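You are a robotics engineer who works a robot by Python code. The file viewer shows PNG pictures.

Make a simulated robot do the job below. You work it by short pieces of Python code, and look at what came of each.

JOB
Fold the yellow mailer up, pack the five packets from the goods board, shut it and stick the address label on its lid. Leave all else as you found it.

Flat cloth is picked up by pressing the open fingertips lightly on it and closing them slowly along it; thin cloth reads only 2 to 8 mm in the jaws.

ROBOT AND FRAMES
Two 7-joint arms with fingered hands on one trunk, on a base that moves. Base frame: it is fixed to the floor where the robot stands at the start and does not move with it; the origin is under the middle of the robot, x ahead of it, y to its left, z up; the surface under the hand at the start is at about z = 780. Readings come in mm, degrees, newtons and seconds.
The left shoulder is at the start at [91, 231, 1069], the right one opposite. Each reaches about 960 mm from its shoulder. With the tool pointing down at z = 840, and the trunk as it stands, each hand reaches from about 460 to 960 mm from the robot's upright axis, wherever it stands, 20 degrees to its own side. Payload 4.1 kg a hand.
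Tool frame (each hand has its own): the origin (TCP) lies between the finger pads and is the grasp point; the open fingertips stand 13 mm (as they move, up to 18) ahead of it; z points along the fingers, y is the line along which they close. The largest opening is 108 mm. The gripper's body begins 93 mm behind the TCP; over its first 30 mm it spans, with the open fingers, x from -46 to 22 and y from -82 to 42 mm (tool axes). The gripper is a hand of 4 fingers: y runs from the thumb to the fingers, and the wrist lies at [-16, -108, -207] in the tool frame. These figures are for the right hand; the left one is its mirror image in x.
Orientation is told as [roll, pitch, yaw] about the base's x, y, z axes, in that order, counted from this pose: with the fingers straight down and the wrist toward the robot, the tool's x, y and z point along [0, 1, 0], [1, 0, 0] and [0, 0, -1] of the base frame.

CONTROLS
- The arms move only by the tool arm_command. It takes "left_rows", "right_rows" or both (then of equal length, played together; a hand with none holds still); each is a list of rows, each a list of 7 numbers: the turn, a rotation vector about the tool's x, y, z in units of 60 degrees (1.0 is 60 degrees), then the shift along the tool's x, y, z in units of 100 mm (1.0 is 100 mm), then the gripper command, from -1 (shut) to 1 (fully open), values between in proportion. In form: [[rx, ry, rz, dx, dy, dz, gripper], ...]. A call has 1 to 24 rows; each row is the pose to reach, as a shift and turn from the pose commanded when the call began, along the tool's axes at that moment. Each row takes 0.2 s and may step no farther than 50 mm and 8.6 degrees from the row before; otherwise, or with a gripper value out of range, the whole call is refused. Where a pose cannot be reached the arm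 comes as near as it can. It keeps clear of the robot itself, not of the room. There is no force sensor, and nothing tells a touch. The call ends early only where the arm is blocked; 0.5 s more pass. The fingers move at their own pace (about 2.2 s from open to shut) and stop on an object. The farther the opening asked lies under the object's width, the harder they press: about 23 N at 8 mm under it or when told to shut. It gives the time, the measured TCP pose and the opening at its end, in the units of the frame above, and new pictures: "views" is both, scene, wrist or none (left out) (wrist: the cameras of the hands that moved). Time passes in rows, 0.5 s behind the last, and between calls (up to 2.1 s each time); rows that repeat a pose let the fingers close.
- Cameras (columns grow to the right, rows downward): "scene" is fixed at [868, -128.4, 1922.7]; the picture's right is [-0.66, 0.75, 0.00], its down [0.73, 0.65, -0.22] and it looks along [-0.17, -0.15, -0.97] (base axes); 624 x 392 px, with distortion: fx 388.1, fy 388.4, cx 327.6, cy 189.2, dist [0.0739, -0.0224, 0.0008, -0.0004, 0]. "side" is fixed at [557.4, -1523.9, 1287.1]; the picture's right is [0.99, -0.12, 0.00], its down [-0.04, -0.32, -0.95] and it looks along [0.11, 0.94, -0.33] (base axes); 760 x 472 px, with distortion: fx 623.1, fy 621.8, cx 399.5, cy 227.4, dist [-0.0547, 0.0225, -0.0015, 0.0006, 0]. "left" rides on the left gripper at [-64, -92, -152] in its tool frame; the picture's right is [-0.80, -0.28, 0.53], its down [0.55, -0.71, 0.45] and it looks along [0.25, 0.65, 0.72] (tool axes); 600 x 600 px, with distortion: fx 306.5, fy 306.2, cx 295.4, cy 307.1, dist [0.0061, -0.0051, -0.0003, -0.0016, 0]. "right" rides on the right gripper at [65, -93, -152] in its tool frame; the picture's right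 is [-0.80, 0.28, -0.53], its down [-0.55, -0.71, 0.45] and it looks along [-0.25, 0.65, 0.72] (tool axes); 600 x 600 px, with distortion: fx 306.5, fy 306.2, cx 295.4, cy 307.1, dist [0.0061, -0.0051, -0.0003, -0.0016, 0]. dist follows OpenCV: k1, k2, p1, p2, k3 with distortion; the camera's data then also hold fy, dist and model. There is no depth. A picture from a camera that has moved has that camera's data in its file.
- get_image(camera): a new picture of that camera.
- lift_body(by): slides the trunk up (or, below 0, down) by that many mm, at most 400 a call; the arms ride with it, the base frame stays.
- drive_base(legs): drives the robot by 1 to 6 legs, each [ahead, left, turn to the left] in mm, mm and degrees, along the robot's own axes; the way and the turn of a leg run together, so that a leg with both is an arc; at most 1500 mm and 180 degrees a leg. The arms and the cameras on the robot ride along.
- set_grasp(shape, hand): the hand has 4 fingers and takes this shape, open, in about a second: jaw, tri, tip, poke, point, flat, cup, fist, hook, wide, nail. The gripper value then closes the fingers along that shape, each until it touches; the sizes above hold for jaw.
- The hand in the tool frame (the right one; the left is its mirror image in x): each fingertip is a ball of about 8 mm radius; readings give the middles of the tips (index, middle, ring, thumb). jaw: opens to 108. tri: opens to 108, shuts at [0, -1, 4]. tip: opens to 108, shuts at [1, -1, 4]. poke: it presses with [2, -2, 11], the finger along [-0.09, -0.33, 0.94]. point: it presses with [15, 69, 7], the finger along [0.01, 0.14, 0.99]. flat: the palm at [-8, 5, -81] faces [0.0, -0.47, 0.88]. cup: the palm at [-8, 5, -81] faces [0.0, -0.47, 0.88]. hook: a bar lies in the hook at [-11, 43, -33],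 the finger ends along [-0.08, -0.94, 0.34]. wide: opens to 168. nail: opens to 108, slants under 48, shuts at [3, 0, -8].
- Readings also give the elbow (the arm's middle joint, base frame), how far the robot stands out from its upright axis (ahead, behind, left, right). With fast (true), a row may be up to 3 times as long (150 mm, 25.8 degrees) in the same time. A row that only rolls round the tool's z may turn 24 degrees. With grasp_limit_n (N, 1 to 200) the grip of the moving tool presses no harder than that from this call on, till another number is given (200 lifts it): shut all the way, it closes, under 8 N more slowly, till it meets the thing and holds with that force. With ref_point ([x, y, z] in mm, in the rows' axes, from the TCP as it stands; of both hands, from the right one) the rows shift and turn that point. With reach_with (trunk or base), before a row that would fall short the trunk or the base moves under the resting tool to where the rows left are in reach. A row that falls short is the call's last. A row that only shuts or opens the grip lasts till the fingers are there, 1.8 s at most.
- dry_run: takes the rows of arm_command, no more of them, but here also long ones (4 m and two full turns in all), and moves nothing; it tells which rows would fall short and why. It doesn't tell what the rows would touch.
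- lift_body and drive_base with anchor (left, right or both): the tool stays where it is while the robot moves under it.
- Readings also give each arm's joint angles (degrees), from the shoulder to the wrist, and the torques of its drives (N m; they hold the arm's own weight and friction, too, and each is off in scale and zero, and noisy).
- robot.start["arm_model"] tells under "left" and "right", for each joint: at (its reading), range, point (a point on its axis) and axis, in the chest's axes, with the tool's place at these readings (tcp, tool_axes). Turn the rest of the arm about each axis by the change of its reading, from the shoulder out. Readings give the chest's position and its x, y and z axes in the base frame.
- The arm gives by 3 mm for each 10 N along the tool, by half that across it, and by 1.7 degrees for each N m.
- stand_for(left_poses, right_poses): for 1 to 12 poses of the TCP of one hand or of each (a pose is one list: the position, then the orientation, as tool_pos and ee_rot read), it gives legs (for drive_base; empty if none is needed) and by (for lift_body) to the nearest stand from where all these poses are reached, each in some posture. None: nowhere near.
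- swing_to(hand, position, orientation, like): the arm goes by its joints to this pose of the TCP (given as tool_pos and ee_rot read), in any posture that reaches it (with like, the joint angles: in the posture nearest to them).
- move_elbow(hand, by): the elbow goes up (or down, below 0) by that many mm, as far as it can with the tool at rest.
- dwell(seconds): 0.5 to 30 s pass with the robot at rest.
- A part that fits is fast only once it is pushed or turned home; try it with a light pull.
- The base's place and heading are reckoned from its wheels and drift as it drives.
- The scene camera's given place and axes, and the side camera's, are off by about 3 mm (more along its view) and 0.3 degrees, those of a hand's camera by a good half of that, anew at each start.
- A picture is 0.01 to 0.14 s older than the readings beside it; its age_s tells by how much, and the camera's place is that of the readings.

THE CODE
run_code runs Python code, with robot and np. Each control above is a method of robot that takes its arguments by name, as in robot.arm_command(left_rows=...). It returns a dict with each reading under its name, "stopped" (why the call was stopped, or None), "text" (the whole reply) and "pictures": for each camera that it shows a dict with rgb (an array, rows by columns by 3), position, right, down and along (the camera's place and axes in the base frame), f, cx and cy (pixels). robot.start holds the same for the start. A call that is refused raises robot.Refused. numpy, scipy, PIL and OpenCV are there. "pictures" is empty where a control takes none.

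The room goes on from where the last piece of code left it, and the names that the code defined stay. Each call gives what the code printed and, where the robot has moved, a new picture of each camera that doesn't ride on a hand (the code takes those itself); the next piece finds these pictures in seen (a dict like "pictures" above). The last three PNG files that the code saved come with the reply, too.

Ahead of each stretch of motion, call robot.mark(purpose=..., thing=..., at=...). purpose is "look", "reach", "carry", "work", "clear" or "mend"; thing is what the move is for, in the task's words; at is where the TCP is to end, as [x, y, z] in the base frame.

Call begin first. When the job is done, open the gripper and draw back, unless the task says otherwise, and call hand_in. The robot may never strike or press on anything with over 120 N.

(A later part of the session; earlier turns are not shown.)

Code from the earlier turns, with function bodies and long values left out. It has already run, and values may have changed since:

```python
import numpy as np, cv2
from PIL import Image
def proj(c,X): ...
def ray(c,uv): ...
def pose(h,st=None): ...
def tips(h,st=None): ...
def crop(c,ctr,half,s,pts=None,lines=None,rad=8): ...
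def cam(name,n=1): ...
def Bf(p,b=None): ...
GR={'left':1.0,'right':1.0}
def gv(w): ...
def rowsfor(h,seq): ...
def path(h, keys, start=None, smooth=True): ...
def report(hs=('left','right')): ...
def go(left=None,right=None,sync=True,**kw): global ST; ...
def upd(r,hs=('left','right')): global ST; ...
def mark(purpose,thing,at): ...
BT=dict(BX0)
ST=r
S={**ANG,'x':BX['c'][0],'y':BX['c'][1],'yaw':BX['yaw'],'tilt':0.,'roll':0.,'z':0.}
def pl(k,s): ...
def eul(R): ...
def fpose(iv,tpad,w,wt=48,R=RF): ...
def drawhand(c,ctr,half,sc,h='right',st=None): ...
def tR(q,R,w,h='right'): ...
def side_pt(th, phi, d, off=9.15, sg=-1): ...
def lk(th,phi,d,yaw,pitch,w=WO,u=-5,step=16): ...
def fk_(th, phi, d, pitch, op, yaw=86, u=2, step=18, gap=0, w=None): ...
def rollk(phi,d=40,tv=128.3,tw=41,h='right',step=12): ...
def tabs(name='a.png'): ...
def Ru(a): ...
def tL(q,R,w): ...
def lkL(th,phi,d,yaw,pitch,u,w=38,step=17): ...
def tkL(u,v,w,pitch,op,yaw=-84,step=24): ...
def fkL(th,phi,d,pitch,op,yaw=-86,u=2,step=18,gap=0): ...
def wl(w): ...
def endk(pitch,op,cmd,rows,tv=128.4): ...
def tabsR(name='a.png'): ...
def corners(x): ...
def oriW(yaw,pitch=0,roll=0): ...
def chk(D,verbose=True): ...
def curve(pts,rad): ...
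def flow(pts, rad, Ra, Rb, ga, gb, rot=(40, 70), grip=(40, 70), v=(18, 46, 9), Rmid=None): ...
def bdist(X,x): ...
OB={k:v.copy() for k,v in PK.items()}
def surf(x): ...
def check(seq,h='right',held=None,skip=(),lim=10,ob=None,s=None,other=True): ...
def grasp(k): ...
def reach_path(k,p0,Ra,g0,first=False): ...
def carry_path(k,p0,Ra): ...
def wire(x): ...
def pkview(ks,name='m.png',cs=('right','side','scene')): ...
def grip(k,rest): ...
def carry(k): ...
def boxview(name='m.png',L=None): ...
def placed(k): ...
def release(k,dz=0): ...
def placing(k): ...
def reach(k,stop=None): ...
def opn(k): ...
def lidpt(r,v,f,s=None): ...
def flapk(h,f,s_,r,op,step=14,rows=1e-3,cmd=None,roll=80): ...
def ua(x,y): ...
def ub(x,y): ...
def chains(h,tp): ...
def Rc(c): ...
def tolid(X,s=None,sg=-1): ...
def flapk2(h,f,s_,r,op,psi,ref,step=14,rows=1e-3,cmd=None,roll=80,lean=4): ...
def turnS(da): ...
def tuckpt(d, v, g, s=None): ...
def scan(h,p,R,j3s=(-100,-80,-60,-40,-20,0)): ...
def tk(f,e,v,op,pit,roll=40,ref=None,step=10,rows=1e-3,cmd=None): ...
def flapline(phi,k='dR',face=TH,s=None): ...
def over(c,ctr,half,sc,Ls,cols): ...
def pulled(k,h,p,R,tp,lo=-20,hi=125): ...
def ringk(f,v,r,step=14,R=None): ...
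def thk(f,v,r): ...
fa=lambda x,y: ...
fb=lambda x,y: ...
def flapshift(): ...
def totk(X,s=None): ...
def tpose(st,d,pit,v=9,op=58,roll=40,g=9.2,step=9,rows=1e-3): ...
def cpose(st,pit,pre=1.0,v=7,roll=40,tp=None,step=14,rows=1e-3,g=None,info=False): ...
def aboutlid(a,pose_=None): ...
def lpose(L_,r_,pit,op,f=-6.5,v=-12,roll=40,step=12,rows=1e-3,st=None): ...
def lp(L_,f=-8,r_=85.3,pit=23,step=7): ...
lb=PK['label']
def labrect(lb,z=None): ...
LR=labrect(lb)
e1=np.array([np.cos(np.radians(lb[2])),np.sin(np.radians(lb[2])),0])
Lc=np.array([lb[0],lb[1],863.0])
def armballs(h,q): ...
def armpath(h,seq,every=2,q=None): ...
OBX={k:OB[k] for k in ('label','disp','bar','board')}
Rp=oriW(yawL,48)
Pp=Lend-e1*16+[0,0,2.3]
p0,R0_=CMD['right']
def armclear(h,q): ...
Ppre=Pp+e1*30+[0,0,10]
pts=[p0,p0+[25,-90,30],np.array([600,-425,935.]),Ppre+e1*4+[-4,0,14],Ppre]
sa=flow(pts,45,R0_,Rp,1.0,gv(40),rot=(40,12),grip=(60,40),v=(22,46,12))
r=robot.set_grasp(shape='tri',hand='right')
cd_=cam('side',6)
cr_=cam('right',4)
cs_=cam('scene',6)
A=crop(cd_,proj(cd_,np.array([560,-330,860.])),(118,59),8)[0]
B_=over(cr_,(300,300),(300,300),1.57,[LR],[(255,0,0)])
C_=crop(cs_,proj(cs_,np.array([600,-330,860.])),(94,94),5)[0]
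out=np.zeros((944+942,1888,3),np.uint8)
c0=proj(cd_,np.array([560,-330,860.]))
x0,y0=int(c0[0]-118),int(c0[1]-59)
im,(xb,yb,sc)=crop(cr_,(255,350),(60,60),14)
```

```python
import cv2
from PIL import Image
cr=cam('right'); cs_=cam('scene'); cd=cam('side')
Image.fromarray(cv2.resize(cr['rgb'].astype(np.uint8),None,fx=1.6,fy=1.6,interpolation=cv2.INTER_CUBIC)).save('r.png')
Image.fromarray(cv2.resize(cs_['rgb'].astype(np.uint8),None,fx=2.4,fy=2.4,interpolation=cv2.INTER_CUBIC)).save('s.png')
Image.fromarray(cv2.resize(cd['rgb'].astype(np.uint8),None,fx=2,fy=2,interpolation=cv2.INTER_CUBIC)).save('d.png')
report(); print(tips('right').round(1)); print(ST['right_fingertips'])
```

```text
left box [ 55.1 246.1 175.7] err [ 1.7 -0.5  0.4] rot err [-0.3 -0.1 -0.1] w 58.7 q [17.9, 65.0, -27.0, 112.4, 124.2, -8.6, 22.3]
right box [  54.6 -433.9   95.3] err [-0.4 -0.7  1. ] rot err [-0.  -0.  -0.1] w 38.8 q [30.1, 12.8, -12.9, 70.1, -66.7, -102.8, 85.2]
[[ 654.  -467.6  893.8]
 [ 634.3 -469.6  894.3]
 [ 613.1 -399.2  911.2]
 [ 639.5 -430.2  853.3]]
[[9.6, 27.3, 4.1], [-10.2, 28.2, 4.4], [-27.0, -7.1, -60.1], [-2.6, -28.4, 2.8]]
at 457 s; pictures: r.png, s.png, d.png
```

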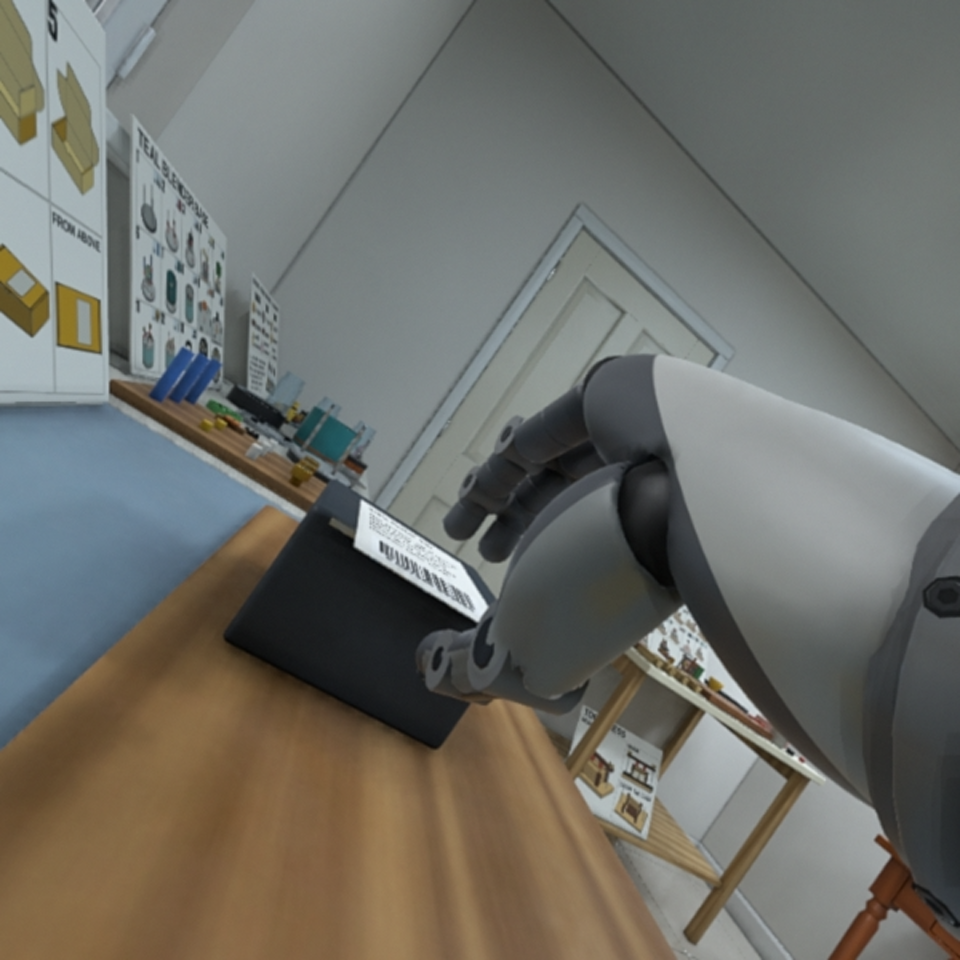

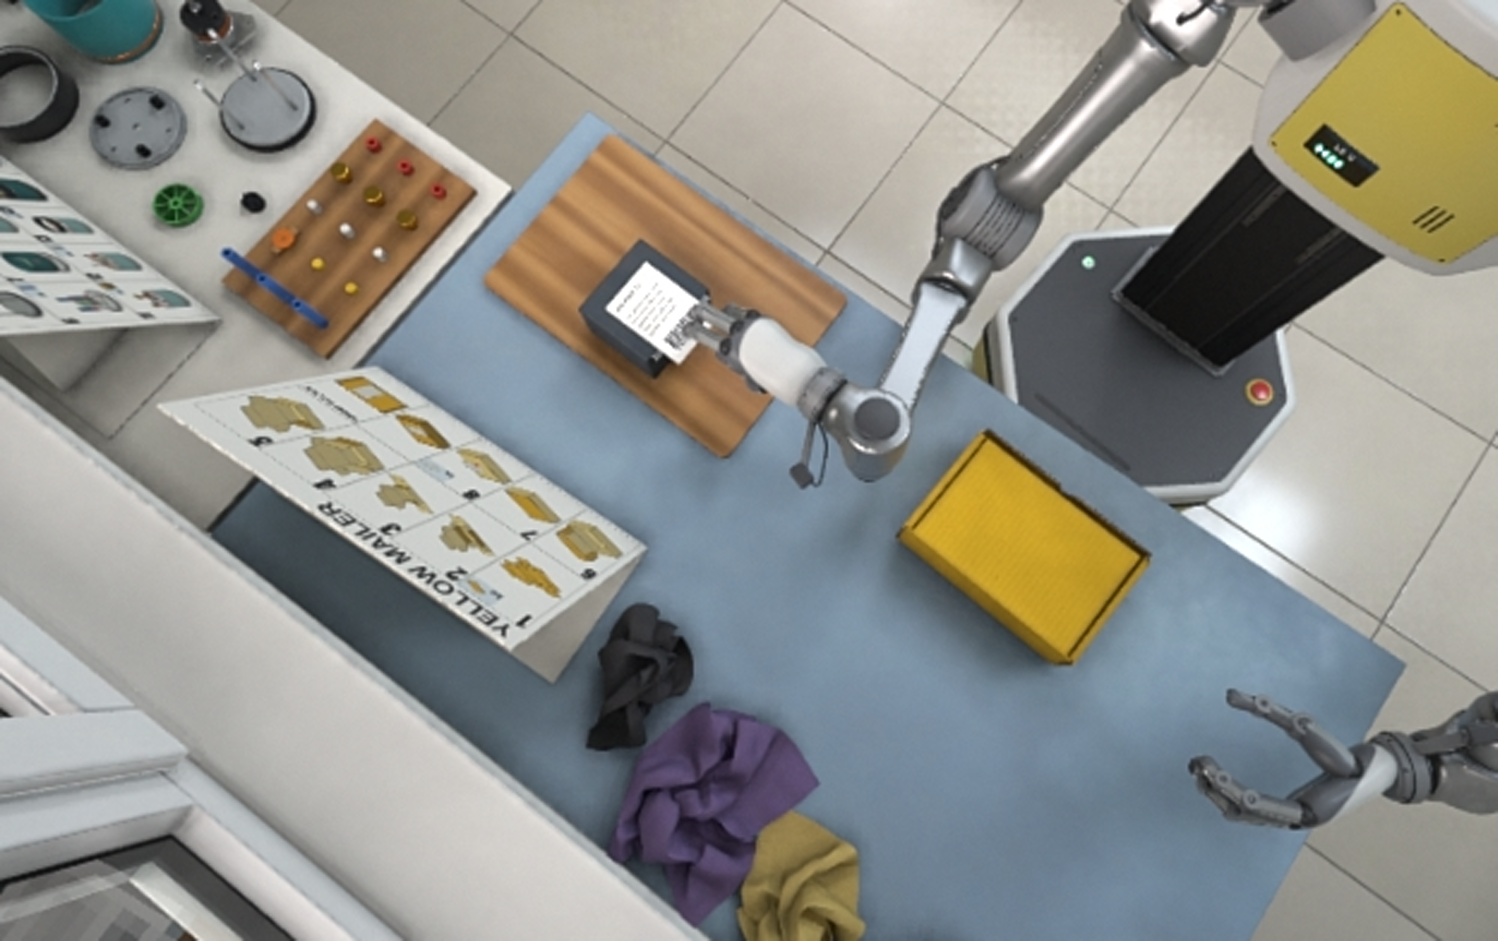

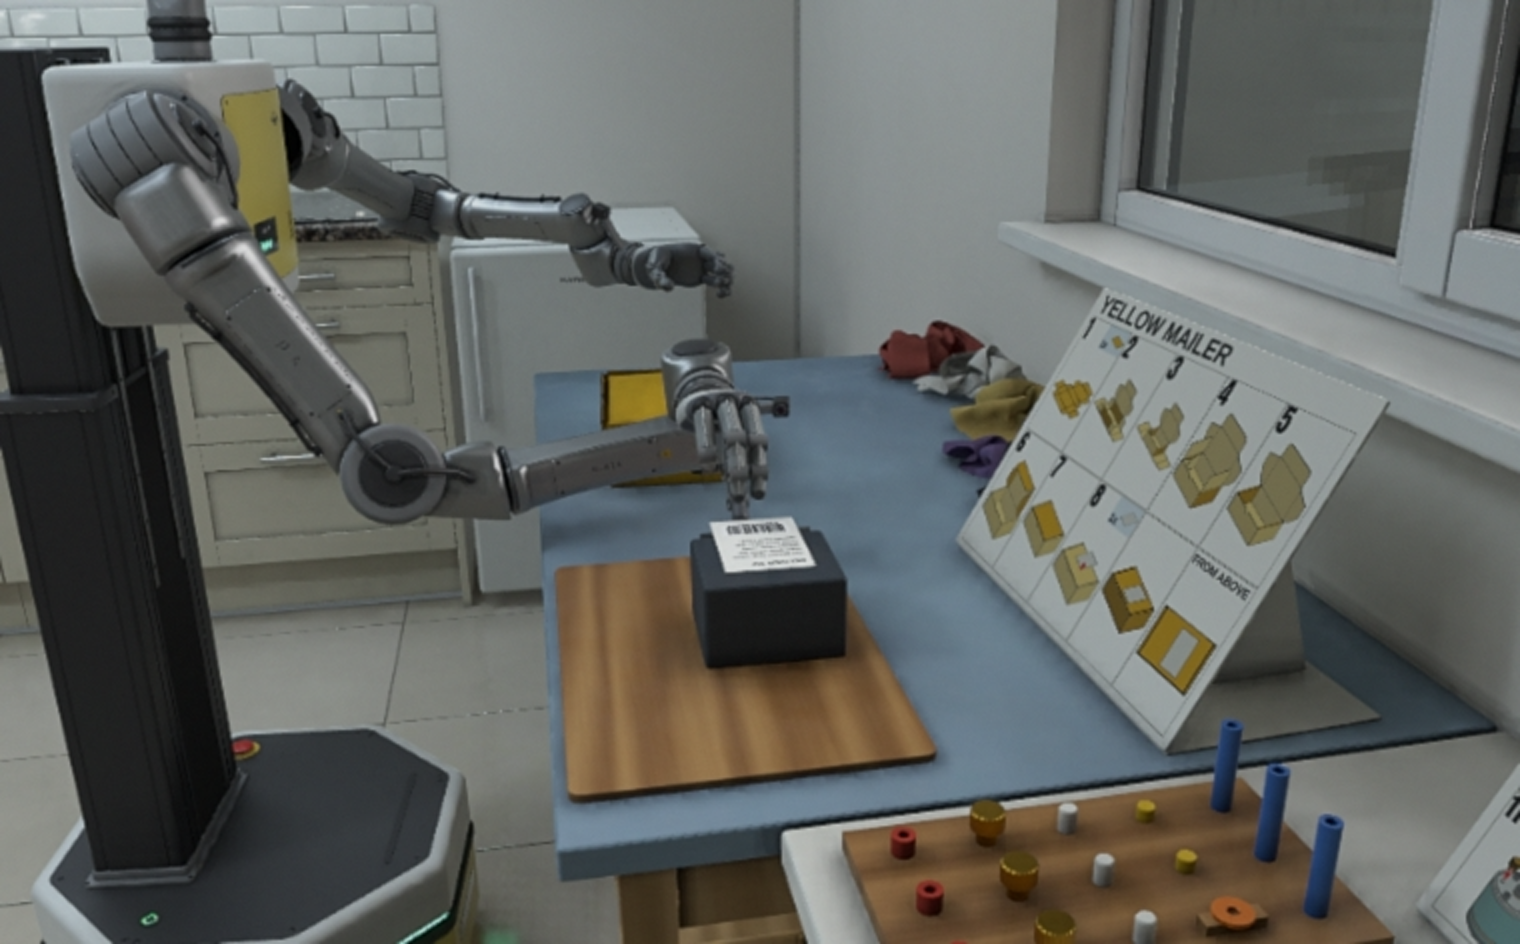

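```python
Pq=Pp+[0,0,2.5]
seq=path('right',[(Ppre+(Pq-Ppre)*0.7,Rp,None,11),(Pq,Rp,None,5)])
armpath('right',seq,1)
mark('reach','address label',Pq)
go(right=seq)
print(tips('right').round(1))
cr=cam('right',3); cd=cam('side',3)
im,_=crop(cr,proj(cr,Pq+[0,-15,0]),110,4.5,pts=tips('right'),lines=[labrect(lb,865.5)]); Image.fromarray(im.astype(np.uint8)).save('r.png')
im,_=crop(cd,proj(cd,Pq),60,8,pts=tips('right'),lines=[labrect(lb,865.5)]); Image.fromarray(im.astype(np.uint8)).save('d.png')
```

```text
0 [644.0, -456.0, 873.0] [30, 13, -12, 69, -66, -101, 86] e0 wrist [614.0, -232.0, 931.0] table 16(43) box 54 board 83
1 [645.0, -467.0, 870.0] [30, 14, -12, 68, -65, -101, 87] e0 wrist [614.0, -242.0, 928.0] table 15(43) box 65 board 76
2 [645.0, -472.0, 869.0] [30, 14, -12, 68, -65, -100, 87] e0 wrist [615.0, -247.0, 927.0] table 14(43) box 70 board 73
3 [645.0, -476.0, 868.0] [30, 15, -12, 68, -65, -100, 87] e0 wrist [615.0, -251.0, 926.0] table 13(43) box 74 board 70
left box [ 55.4 246.  175.6] err [ 2.  -0.6  0.3] rot err [-0.3 -0.1 -0.1] w 58.7 q [17.9, 65.0, -27.0, 112.4, 124.2, -8.6, 22.3]
right box [  54.8 -463.5   87.1] err [-1.3 -0.3  0.3] rot err [ 0.1  0.  -0.1] w 38.8 q [29.5, 14.7, -11.4, 68.9, -65.3, -100.0, 86.5]
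[[ 654.9 -497.2  885.6]
 [ 635.2 -499.3  886.1]
 [ 614.  -428.9  903.1]
 [ 640.4 -459.7  845.2]]
at 459 s; pictures: scene, side, r.png, d.png
```

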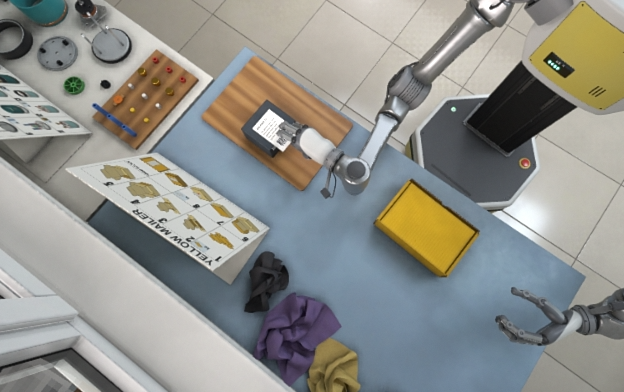

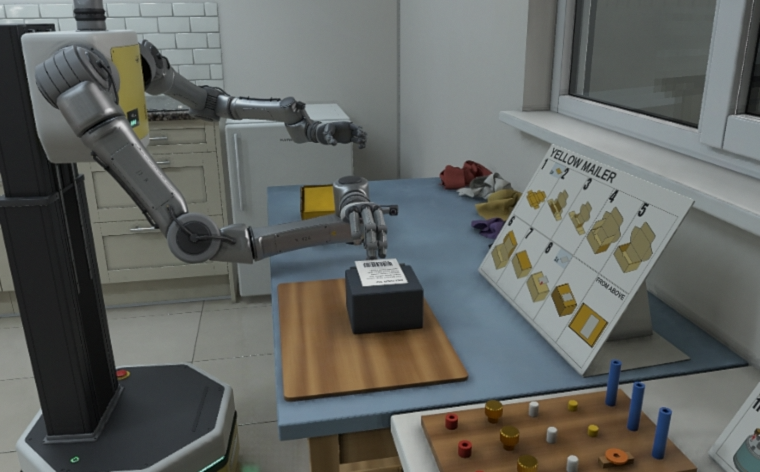

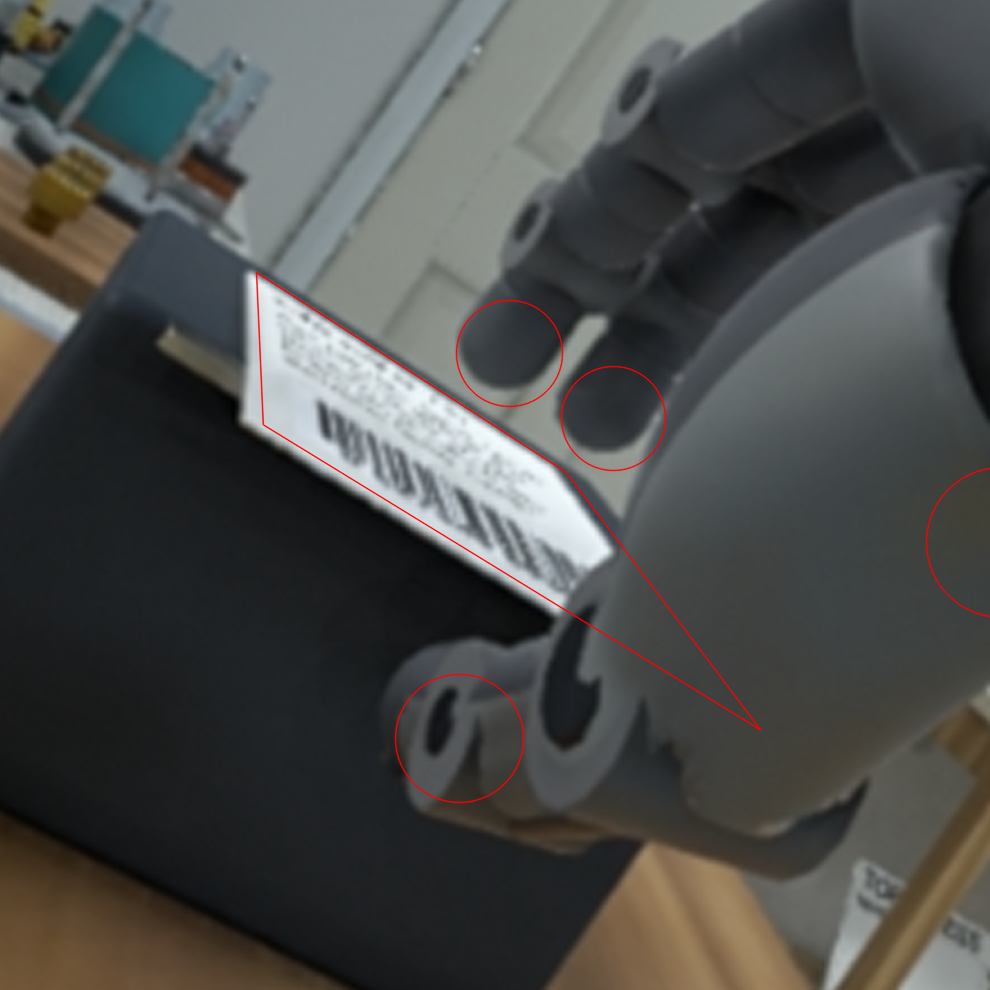

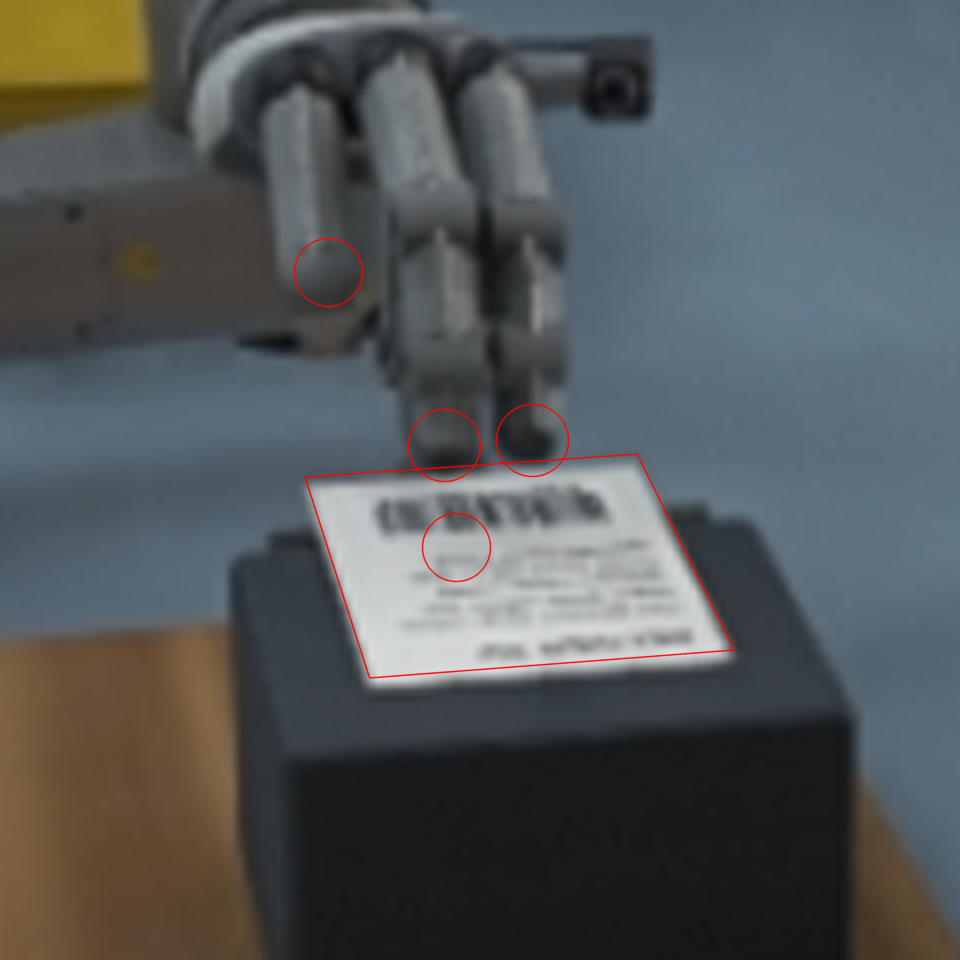

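```python
mark('reach','address label',Pq)
go(right=[(Pq,Rp,-1.0)],grasp_limit_n=15)
print(tips('right').round(1), ST['right_fingertips'])
cr=cam('right',3); cd=cam('side',3)
im,_=crop(cr,proj(cr,Pq+[0,-15,0]),110,4.5,pts=tips('right'),lines=[labrect(lb,865.5)]); Image.fromarray(im.astype(np.uint8)).save('r.png')
im,_=crop(cd,proj(cd,Pq),60,8,pts=tips('right'),lines=[labrect(lb,865.5)]); Image.fromarray(im.astype(np.uint8)).save('d.png')
```

```text
left box [ 54.1 246.7 175.1] err [ 0.7  0.2 -0.2] rot err [-0.3 -0.1 -0.1] w 58.7 q [17.9, 64.9, -27.0, 112.3, 124.2, -8.7, 22.3]
right box [  55.5 -463.2   91.1] err [-0.6 -0.   4.3] rot err [-0.3 -0.2 -0. ] w 3.1 q [29.5, 14.8, -11.5, 69.0, -65.5, -100.0, 86.4]
[[ 654.  -483.6  875.2]
 [ 634.9 -485.7  874.6]
 [ 614.2 -426.8  908.5]
 [ 646.2 -473.1  865.6]] [[8.8, 7.6, 3.9], [-10.4, 7.8, 5.0], [-27.3, -6.8, -62.5], [1.7, -6.9, 2.1]]
at 461 s; pictures: scene, side, r.png, d.png
```

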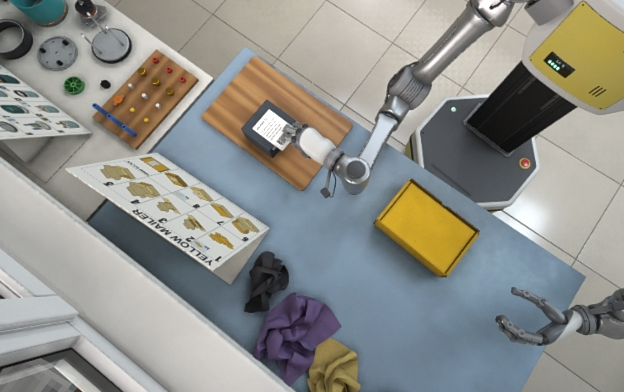

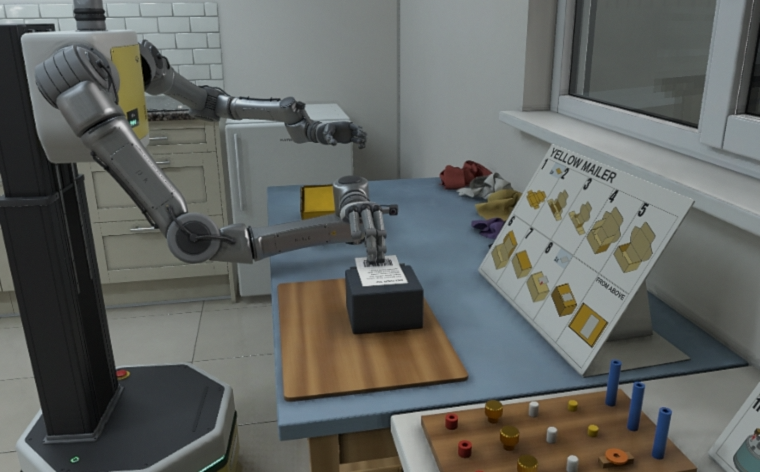

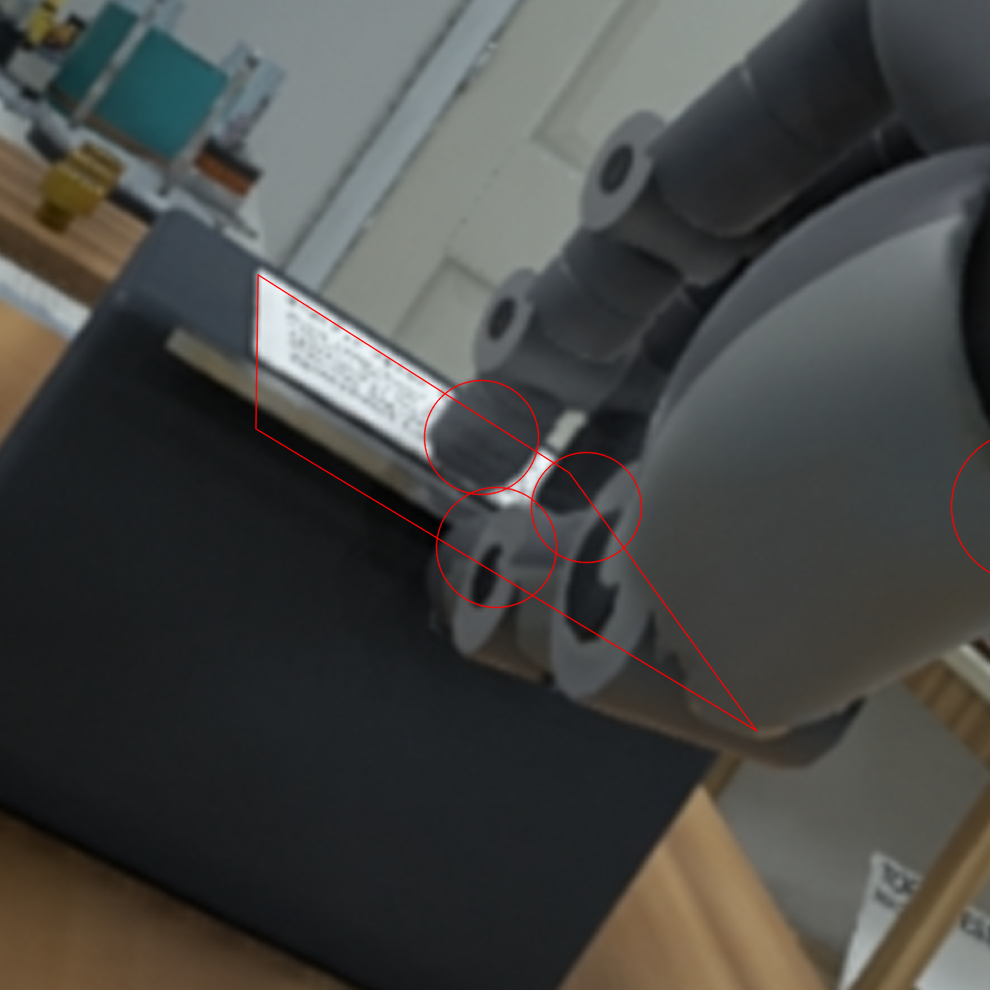

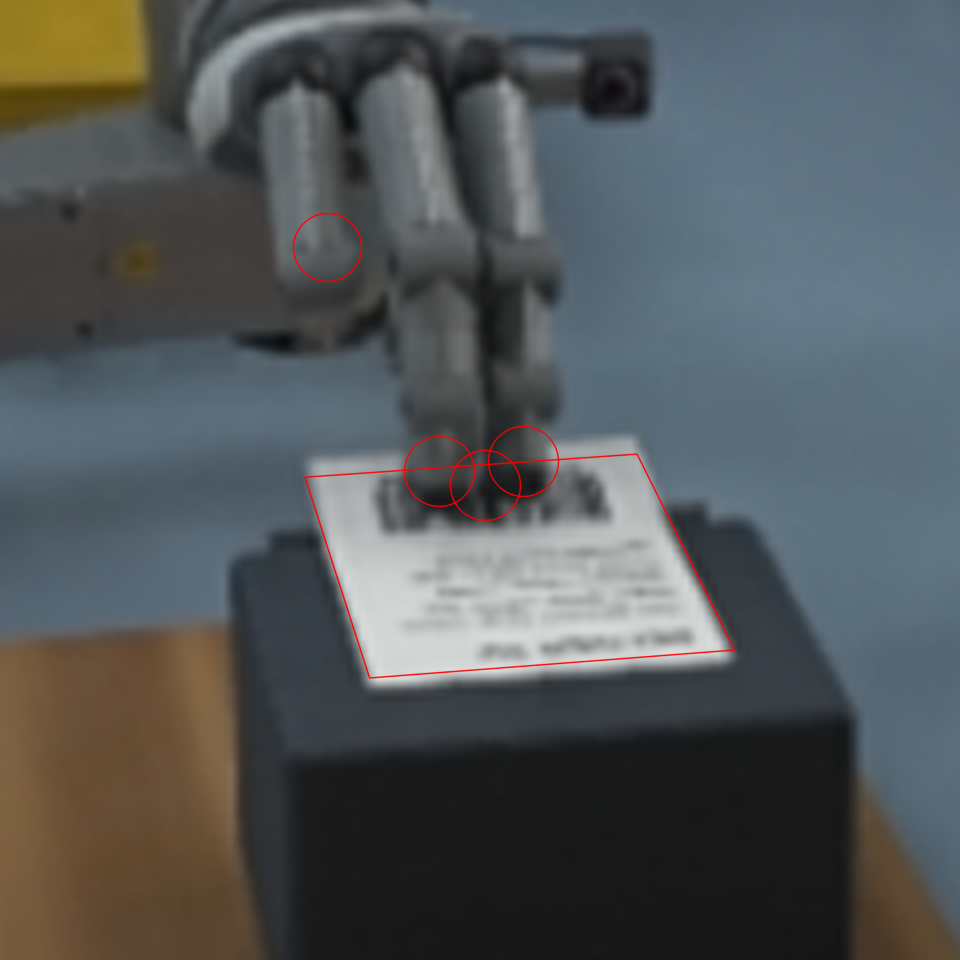

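```python
P1=Pq+[0,0,32]-e1*10
R1_=oriW(-86.4,51)
seq=path('right',[(Pq+[0,0,8]-e1*1.5,Rp,None,5),(P1,R1_,None,8)])
armpath('right',seq,2)
mark('carry','address label',P1)
go(right=seq)
print(tips('right').round(1), ST['right_fingertips'])
cr=cam('right',3); cd=cam('side',3); cs_=cam('scene',3)
im,_=crop(cr,proj(cr,P1+[0,-15,-10]),140,3.5,pts=tips('right'),lines=[labrect(lb,865.5)]); Image.fromarray(im.astype(np.uint8)).save('r.png')
im,_=crop(cd,proj(cd,Pq),60,8,pts=tips('right'),lines=[labrect(lb,864)]); Image.fromarray(im.astype(np.uint8)).save('d.png')
im,_=crop(cs_,proj(cs_,Lc),50,9,lines=[labrect(lb,864)]); Image.fromarray(im.astype(np.uint8)).save('s.png')
```

```text
0 [645.0, -477.0, 873.0] [30, 15, -11, 68, -65, -100, 87] e0 wrist [615.0, -252.0, 931.0] table 17(43) box 75 board 70
2 [646.0, -481.0, 885.0] [30, 16, -11, 69, -66, -100, 85] e0 wrist [615.0, -255.0, 939.0] table 23(43) box 80 board 69
4 [646.0, -486.0, 900.0] [30, 17, -12, 70, -66, -100, 84] e0 wrist [615.0, -259.0, 946.0] table 29(43) box 87 board 67
left box [ 55.6 245.5 174.9] err [ 2.2 -1.1 -0.4] rot err [-0.3 -0.1 -0.1] w 58.7 q [17.9, 65.0, -27.0, 112.4, 124.2, -8.6, 22.3]
right box [  58.1 -473.9  118.8] err [ 1.5 -0.7  0. ] rot err [0.2 0.1 0. ] w 1.6 q [30.4, 16.6, -11.5, 70.6, -66.5, -100.0, 83.7]
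[[ 656.5 -491.9  900.9]
 [ 638.3 -491.9  899.5]
 [ 616.3 -430.7  940.8]
 [ 649.  -484.   893.1]] [[8.7, 4.4, 3.7], [-9.5, 2.6, 3.7], [-27.6, -4.9, -70.8], [1.7, -6.9, 2.1]]
at 462 s; pictures: scene, side, r.png, d.png, s.png
```

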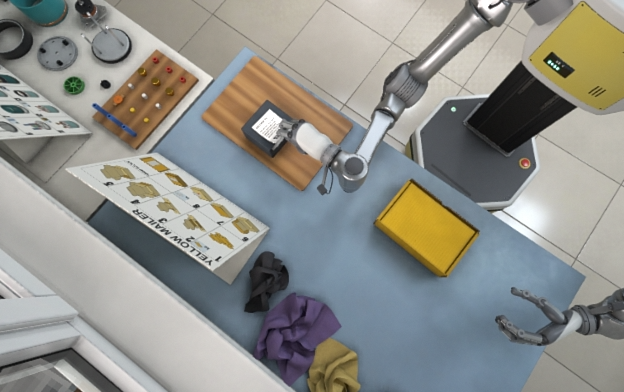

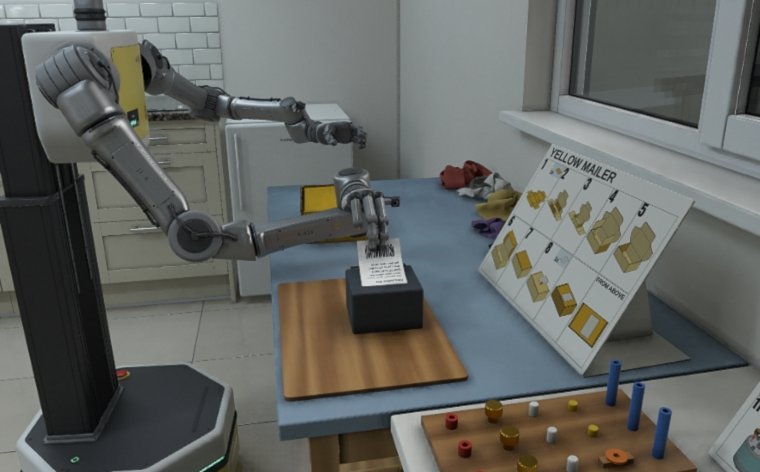

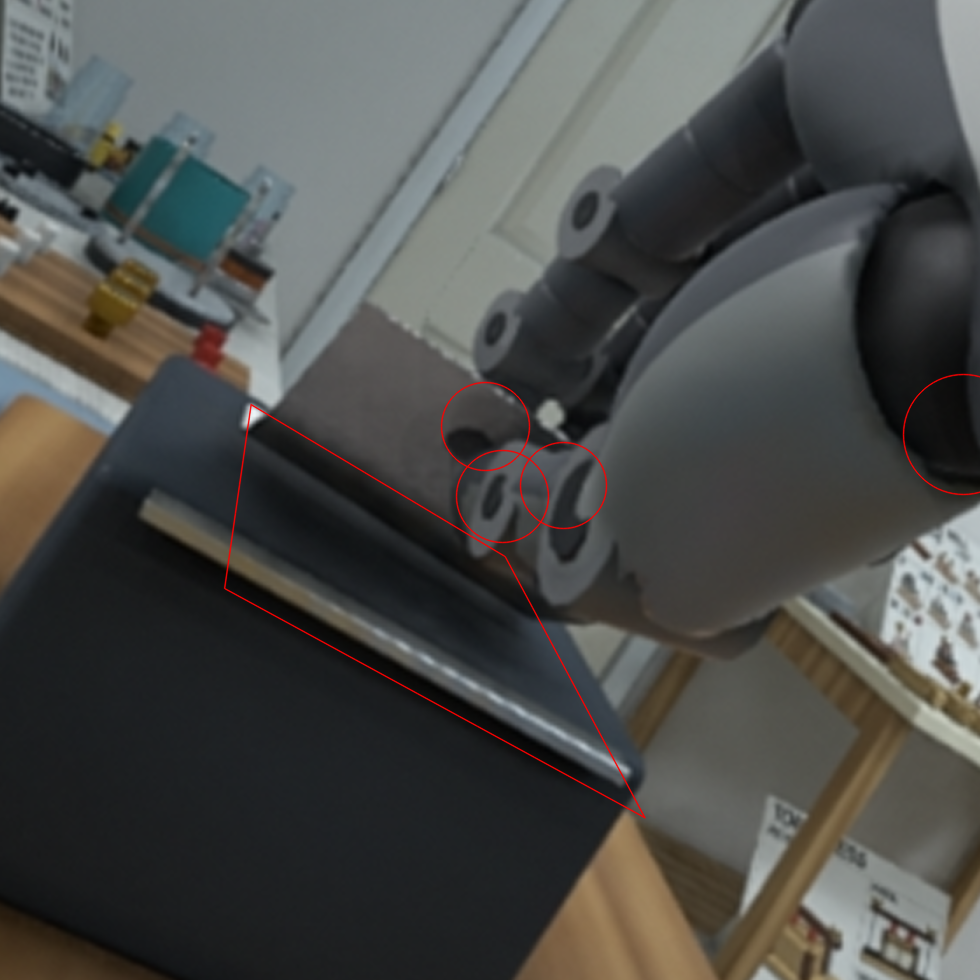

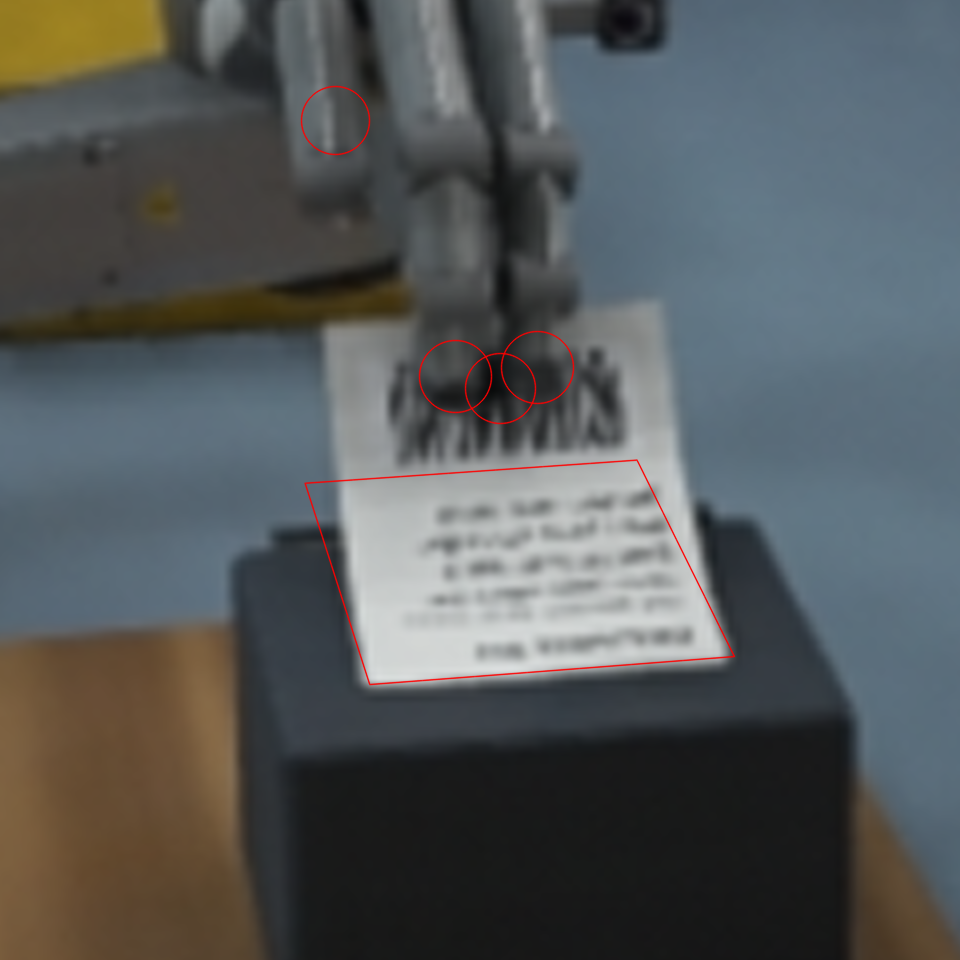

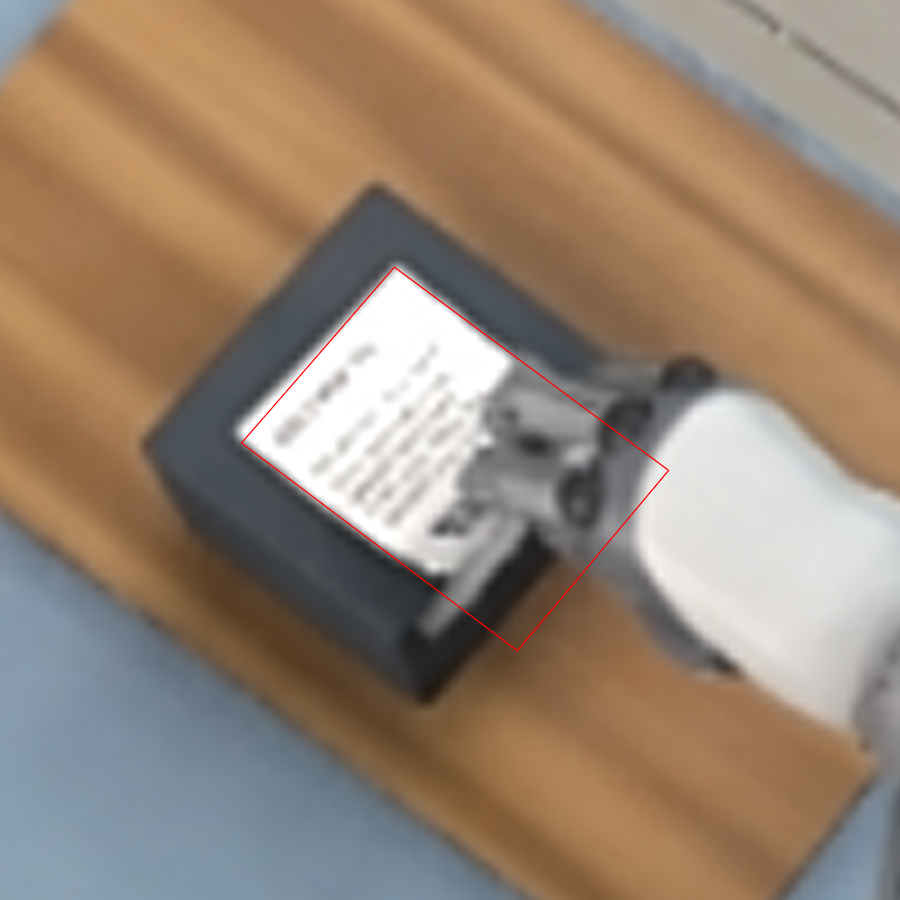

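```python
P2=np.array([647.5,-497,928.]); P3=np.array([647.5,-496,965.])
R2_=oriW(-86.4,55); R3_=oriW(-86.4,62)
seq=path('right',[(P2,R2_,None,8),(P3,R3_,None,12)])
armpath('right',seq,2)
mark('carry','address label',P3)
go(right=seq)
print(tips('right').round(1), ST['right_fingertips'])
cr=cam('right',3); cd=cam('side',3); cs_=cam('scene',3)
im,_=crop(cr,proj(cr,P3+[0,-15,-20]),160,3,pts=tips('right')); Image.fromarray(im.astype(np.uint8)).save('r.png')
im,_=crop(cd,proj(cd,P3+[0,0,-50]),70,7,pts=tips('right'),lines=[labrect(lb,864)]); Image.fromarray(im.astype(np.uint8)).save('d.png')
im,_=crop(cs_,proj(cs_,Lc),50,9,lines=[labrect(lb,864)]); Image.fromarray(im.astype(np.uint8)).save('s.png')
```

```text
0 [646.0, -489.0, 907.0] [31, 17, -12, 70, -67, -100, 84] e0 wrist [616.0, -261.0, 949.0] table 32(43) box 91 board 65
2 [647.0, -495.0, 922.0] [31, 18, -12, 71, -68, -100, 83] e0 wrist [616.0, -265.0, 955.0] table 38(43) box 99 board 63
4 [648.0, -497.0, 941.0] [31, 20, -13, 71, -70, -100, 82] e0 wrist [617.0, -265.0, 961.0] table 43(43) box 105 board 63
6 [648.0, -496.0, 965.0] [32, 21, -15, 71, -72, -100, 81] e0 wrist [617.0, -264.0, 967.0] table 50(43) box 111 board 63
left box [ 55.5 245.2 174.9] err [ 2.1 -1.4 -0.4] rot err [-0.3 -0.1 -0.1] w 58.7 q [17.9, 65.0, -27.0, 112.4, 124.2, -8.6, 22.3]
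right box [  58.5 -484.1  184.2] err [ 0.6 -1.   0.2] rot err [-0.2  0.2 -0.1] w 1.1 q [31.6, 21.0, -14.4, 72.0, -73.0, -100.2, 80.4]
[[ 657.1 -501.8  968.4]
 [ 637.9 -502.   967.9]
 [ 616.6 -433.9  994. ]
 [ 649.7 -495.5  958.1]] [[8.7, 5.3, 3.2], [-10.5, 4.4, 2.6], [-27.6, -4.9, -70.8], [1.7, -6.9, 2.1]]
at 464 s; pictures: scene, side, r.png, d.png, s.png
```

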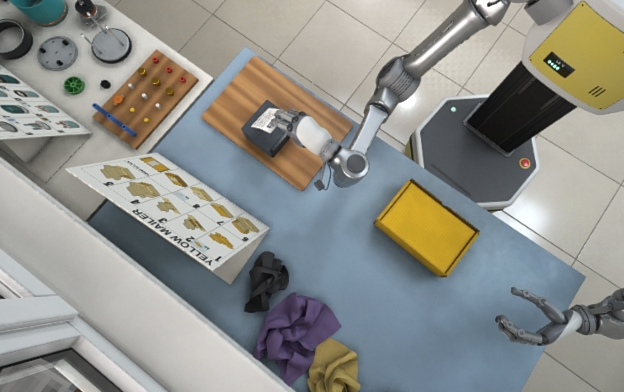

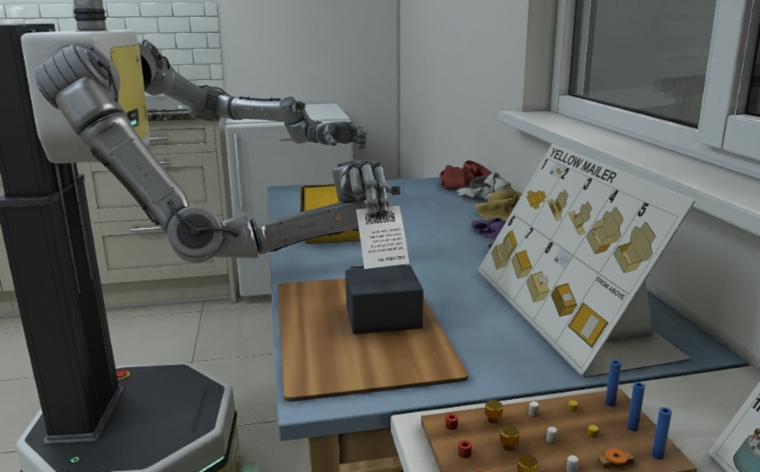

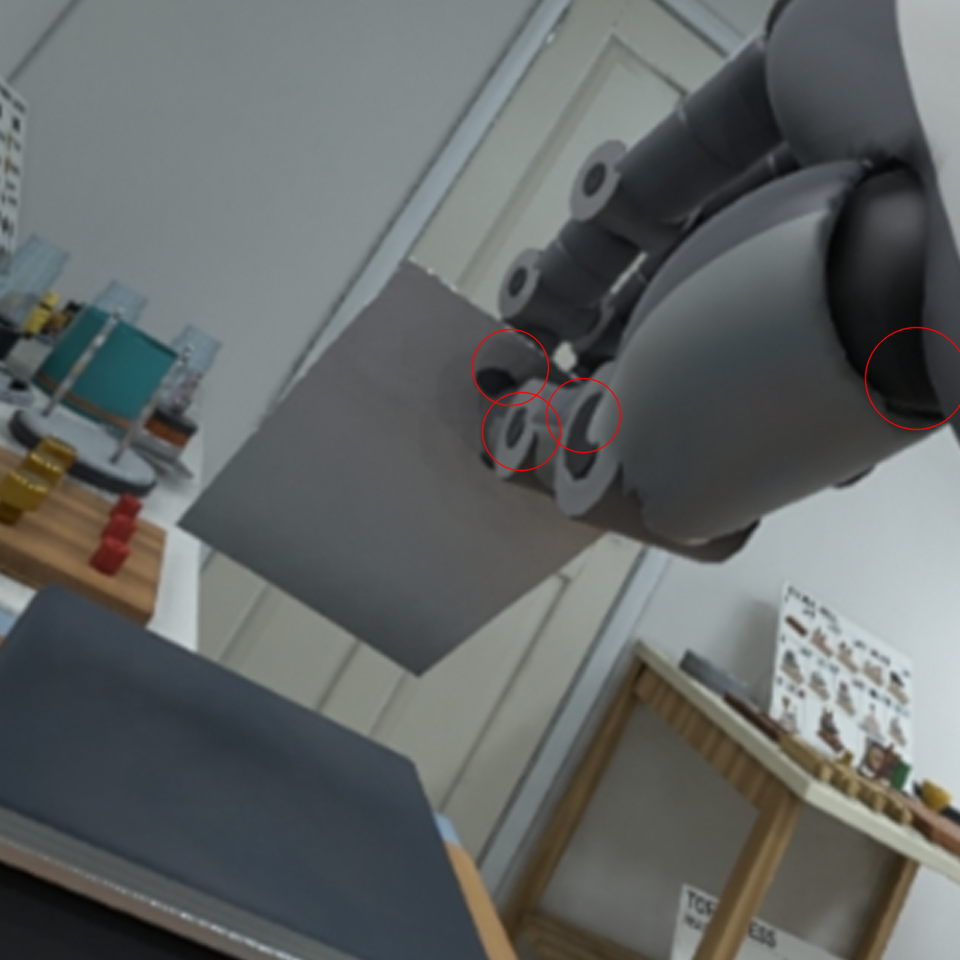

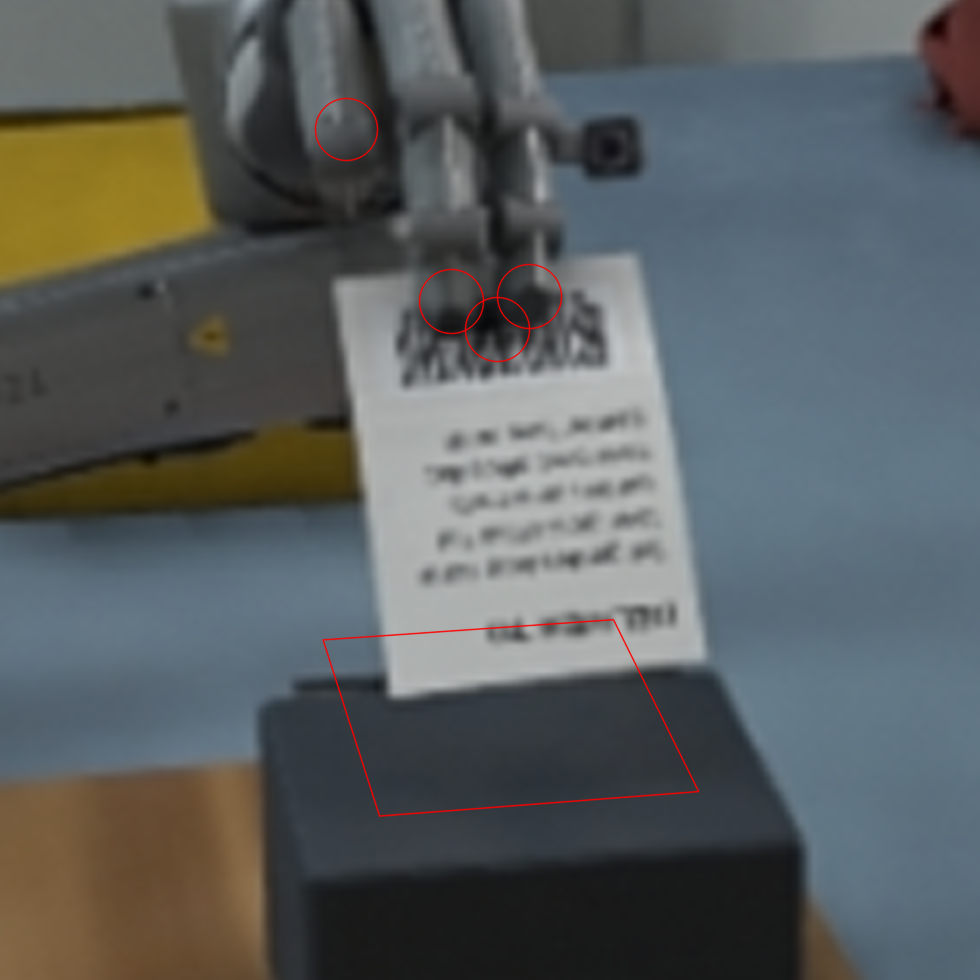

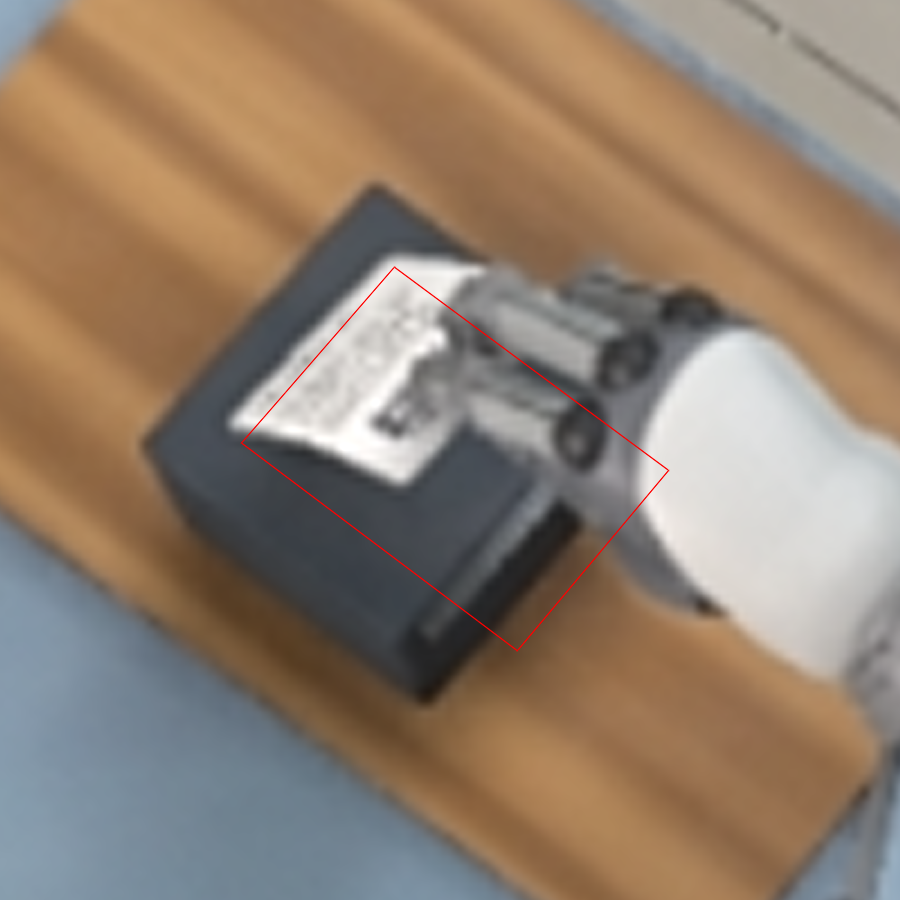

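```python
_,ar=crop(cr,proj(cr,P3+[0,-15,-20]),160,3); _,ad=crop(cd,proj(cd,P3+[0,0,-50]),70,7); _,as_=crop(cs_,proj(cs_,Lc),50,9)
def px(a,q): return np.array([a[0]+q[0]/a[2],a[1]+q[1]/a[2]])
def tri2(obs):
    A=np.zeros((3,3)); b=np.zeros(3); RR=[]
    for c,q in obs:
        d=ray(c,q); d=d[1] if isinstance(d,tuple) else d; d=np.asarray(d,float).ravel(); d/=np.linalg.norm(d); M=np.eye(3)-np.outer(d,d); A+=M; b+=M@c['position']; RR.append((M,c['position']))
    X=np.linalg.solve(A,b); return X,[round(float(np.linalg.norm(M@(X-o))),1) for M,o in RR]
p_,R_=pose('right')
LCs={}
for n,obs in (('near+',[(cd,px(ad,(638,254))),(cs_,px(as_,(402,484))),(cr,px(ar,(410,261)))]),('far+',[(cd,px(ad,(707,657))),(cs_,px(as_,(228,422))),(cr,px(ar,(179,524)))]),('far-',[(cd,px(ad,(390,697))),(cs_,px(as_,(398,255))),(cr,px(ar,(417,676)))])):
    X,e=tri2(obs); LCs[n]=R_.T@(X-p_); print(n,X.round(1),e,'tool',LCs[n].round(1),'rel',(X-p_).round(1))
print(np.linalg.norm(LCs['far+']-LCs['far-']),np.linalg.norm(LCs['far+']-LCs['near+']))
```

```text
near+ [ 687.  -483.   972.9] [0.8, 0.4, 1.1] tool [ 39.7   1.5 -13.9] rel [38.9 14.   7.7]
far+ [ 693.3 -565.9  897. ] [0.9, 0.4, 1.1] tool [ 41.1 -26.8  95.1] rel [ 45.2 -68.9 -68.2]
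far- [ 617.5 -567.8  891.5] [1.1, 2.1, 2.8] tool [-34.7 -33.2  95.3] rel [-30.6 -70.8 -73.7]
76.09773707685723 112.6522206791026
at 464 s; pictures: none, as the robot has not moved
```

```python
cd=cam('side',6); cs_=cam('scene',6); cr=cam('right',4)
im,a1=crop(cd,(572,305),(48,48),10); Image.fromarray(im.astype(np.uint8)).save('d.png')
im,a2=crop(cs_,(168,172),(36,28),14); Image.fromarray(im.astype(np.uint8)).save('s.png')
Image.fromarray(cv2.resize(cr['rgb'].astype(np.uint8),None,fx=1.6,fy=1.6,interpolation=cv2.INTER_CUBIC)).save('r.png')
```

```text
at 464 s; pictures: d.png, s.png, r.png
```

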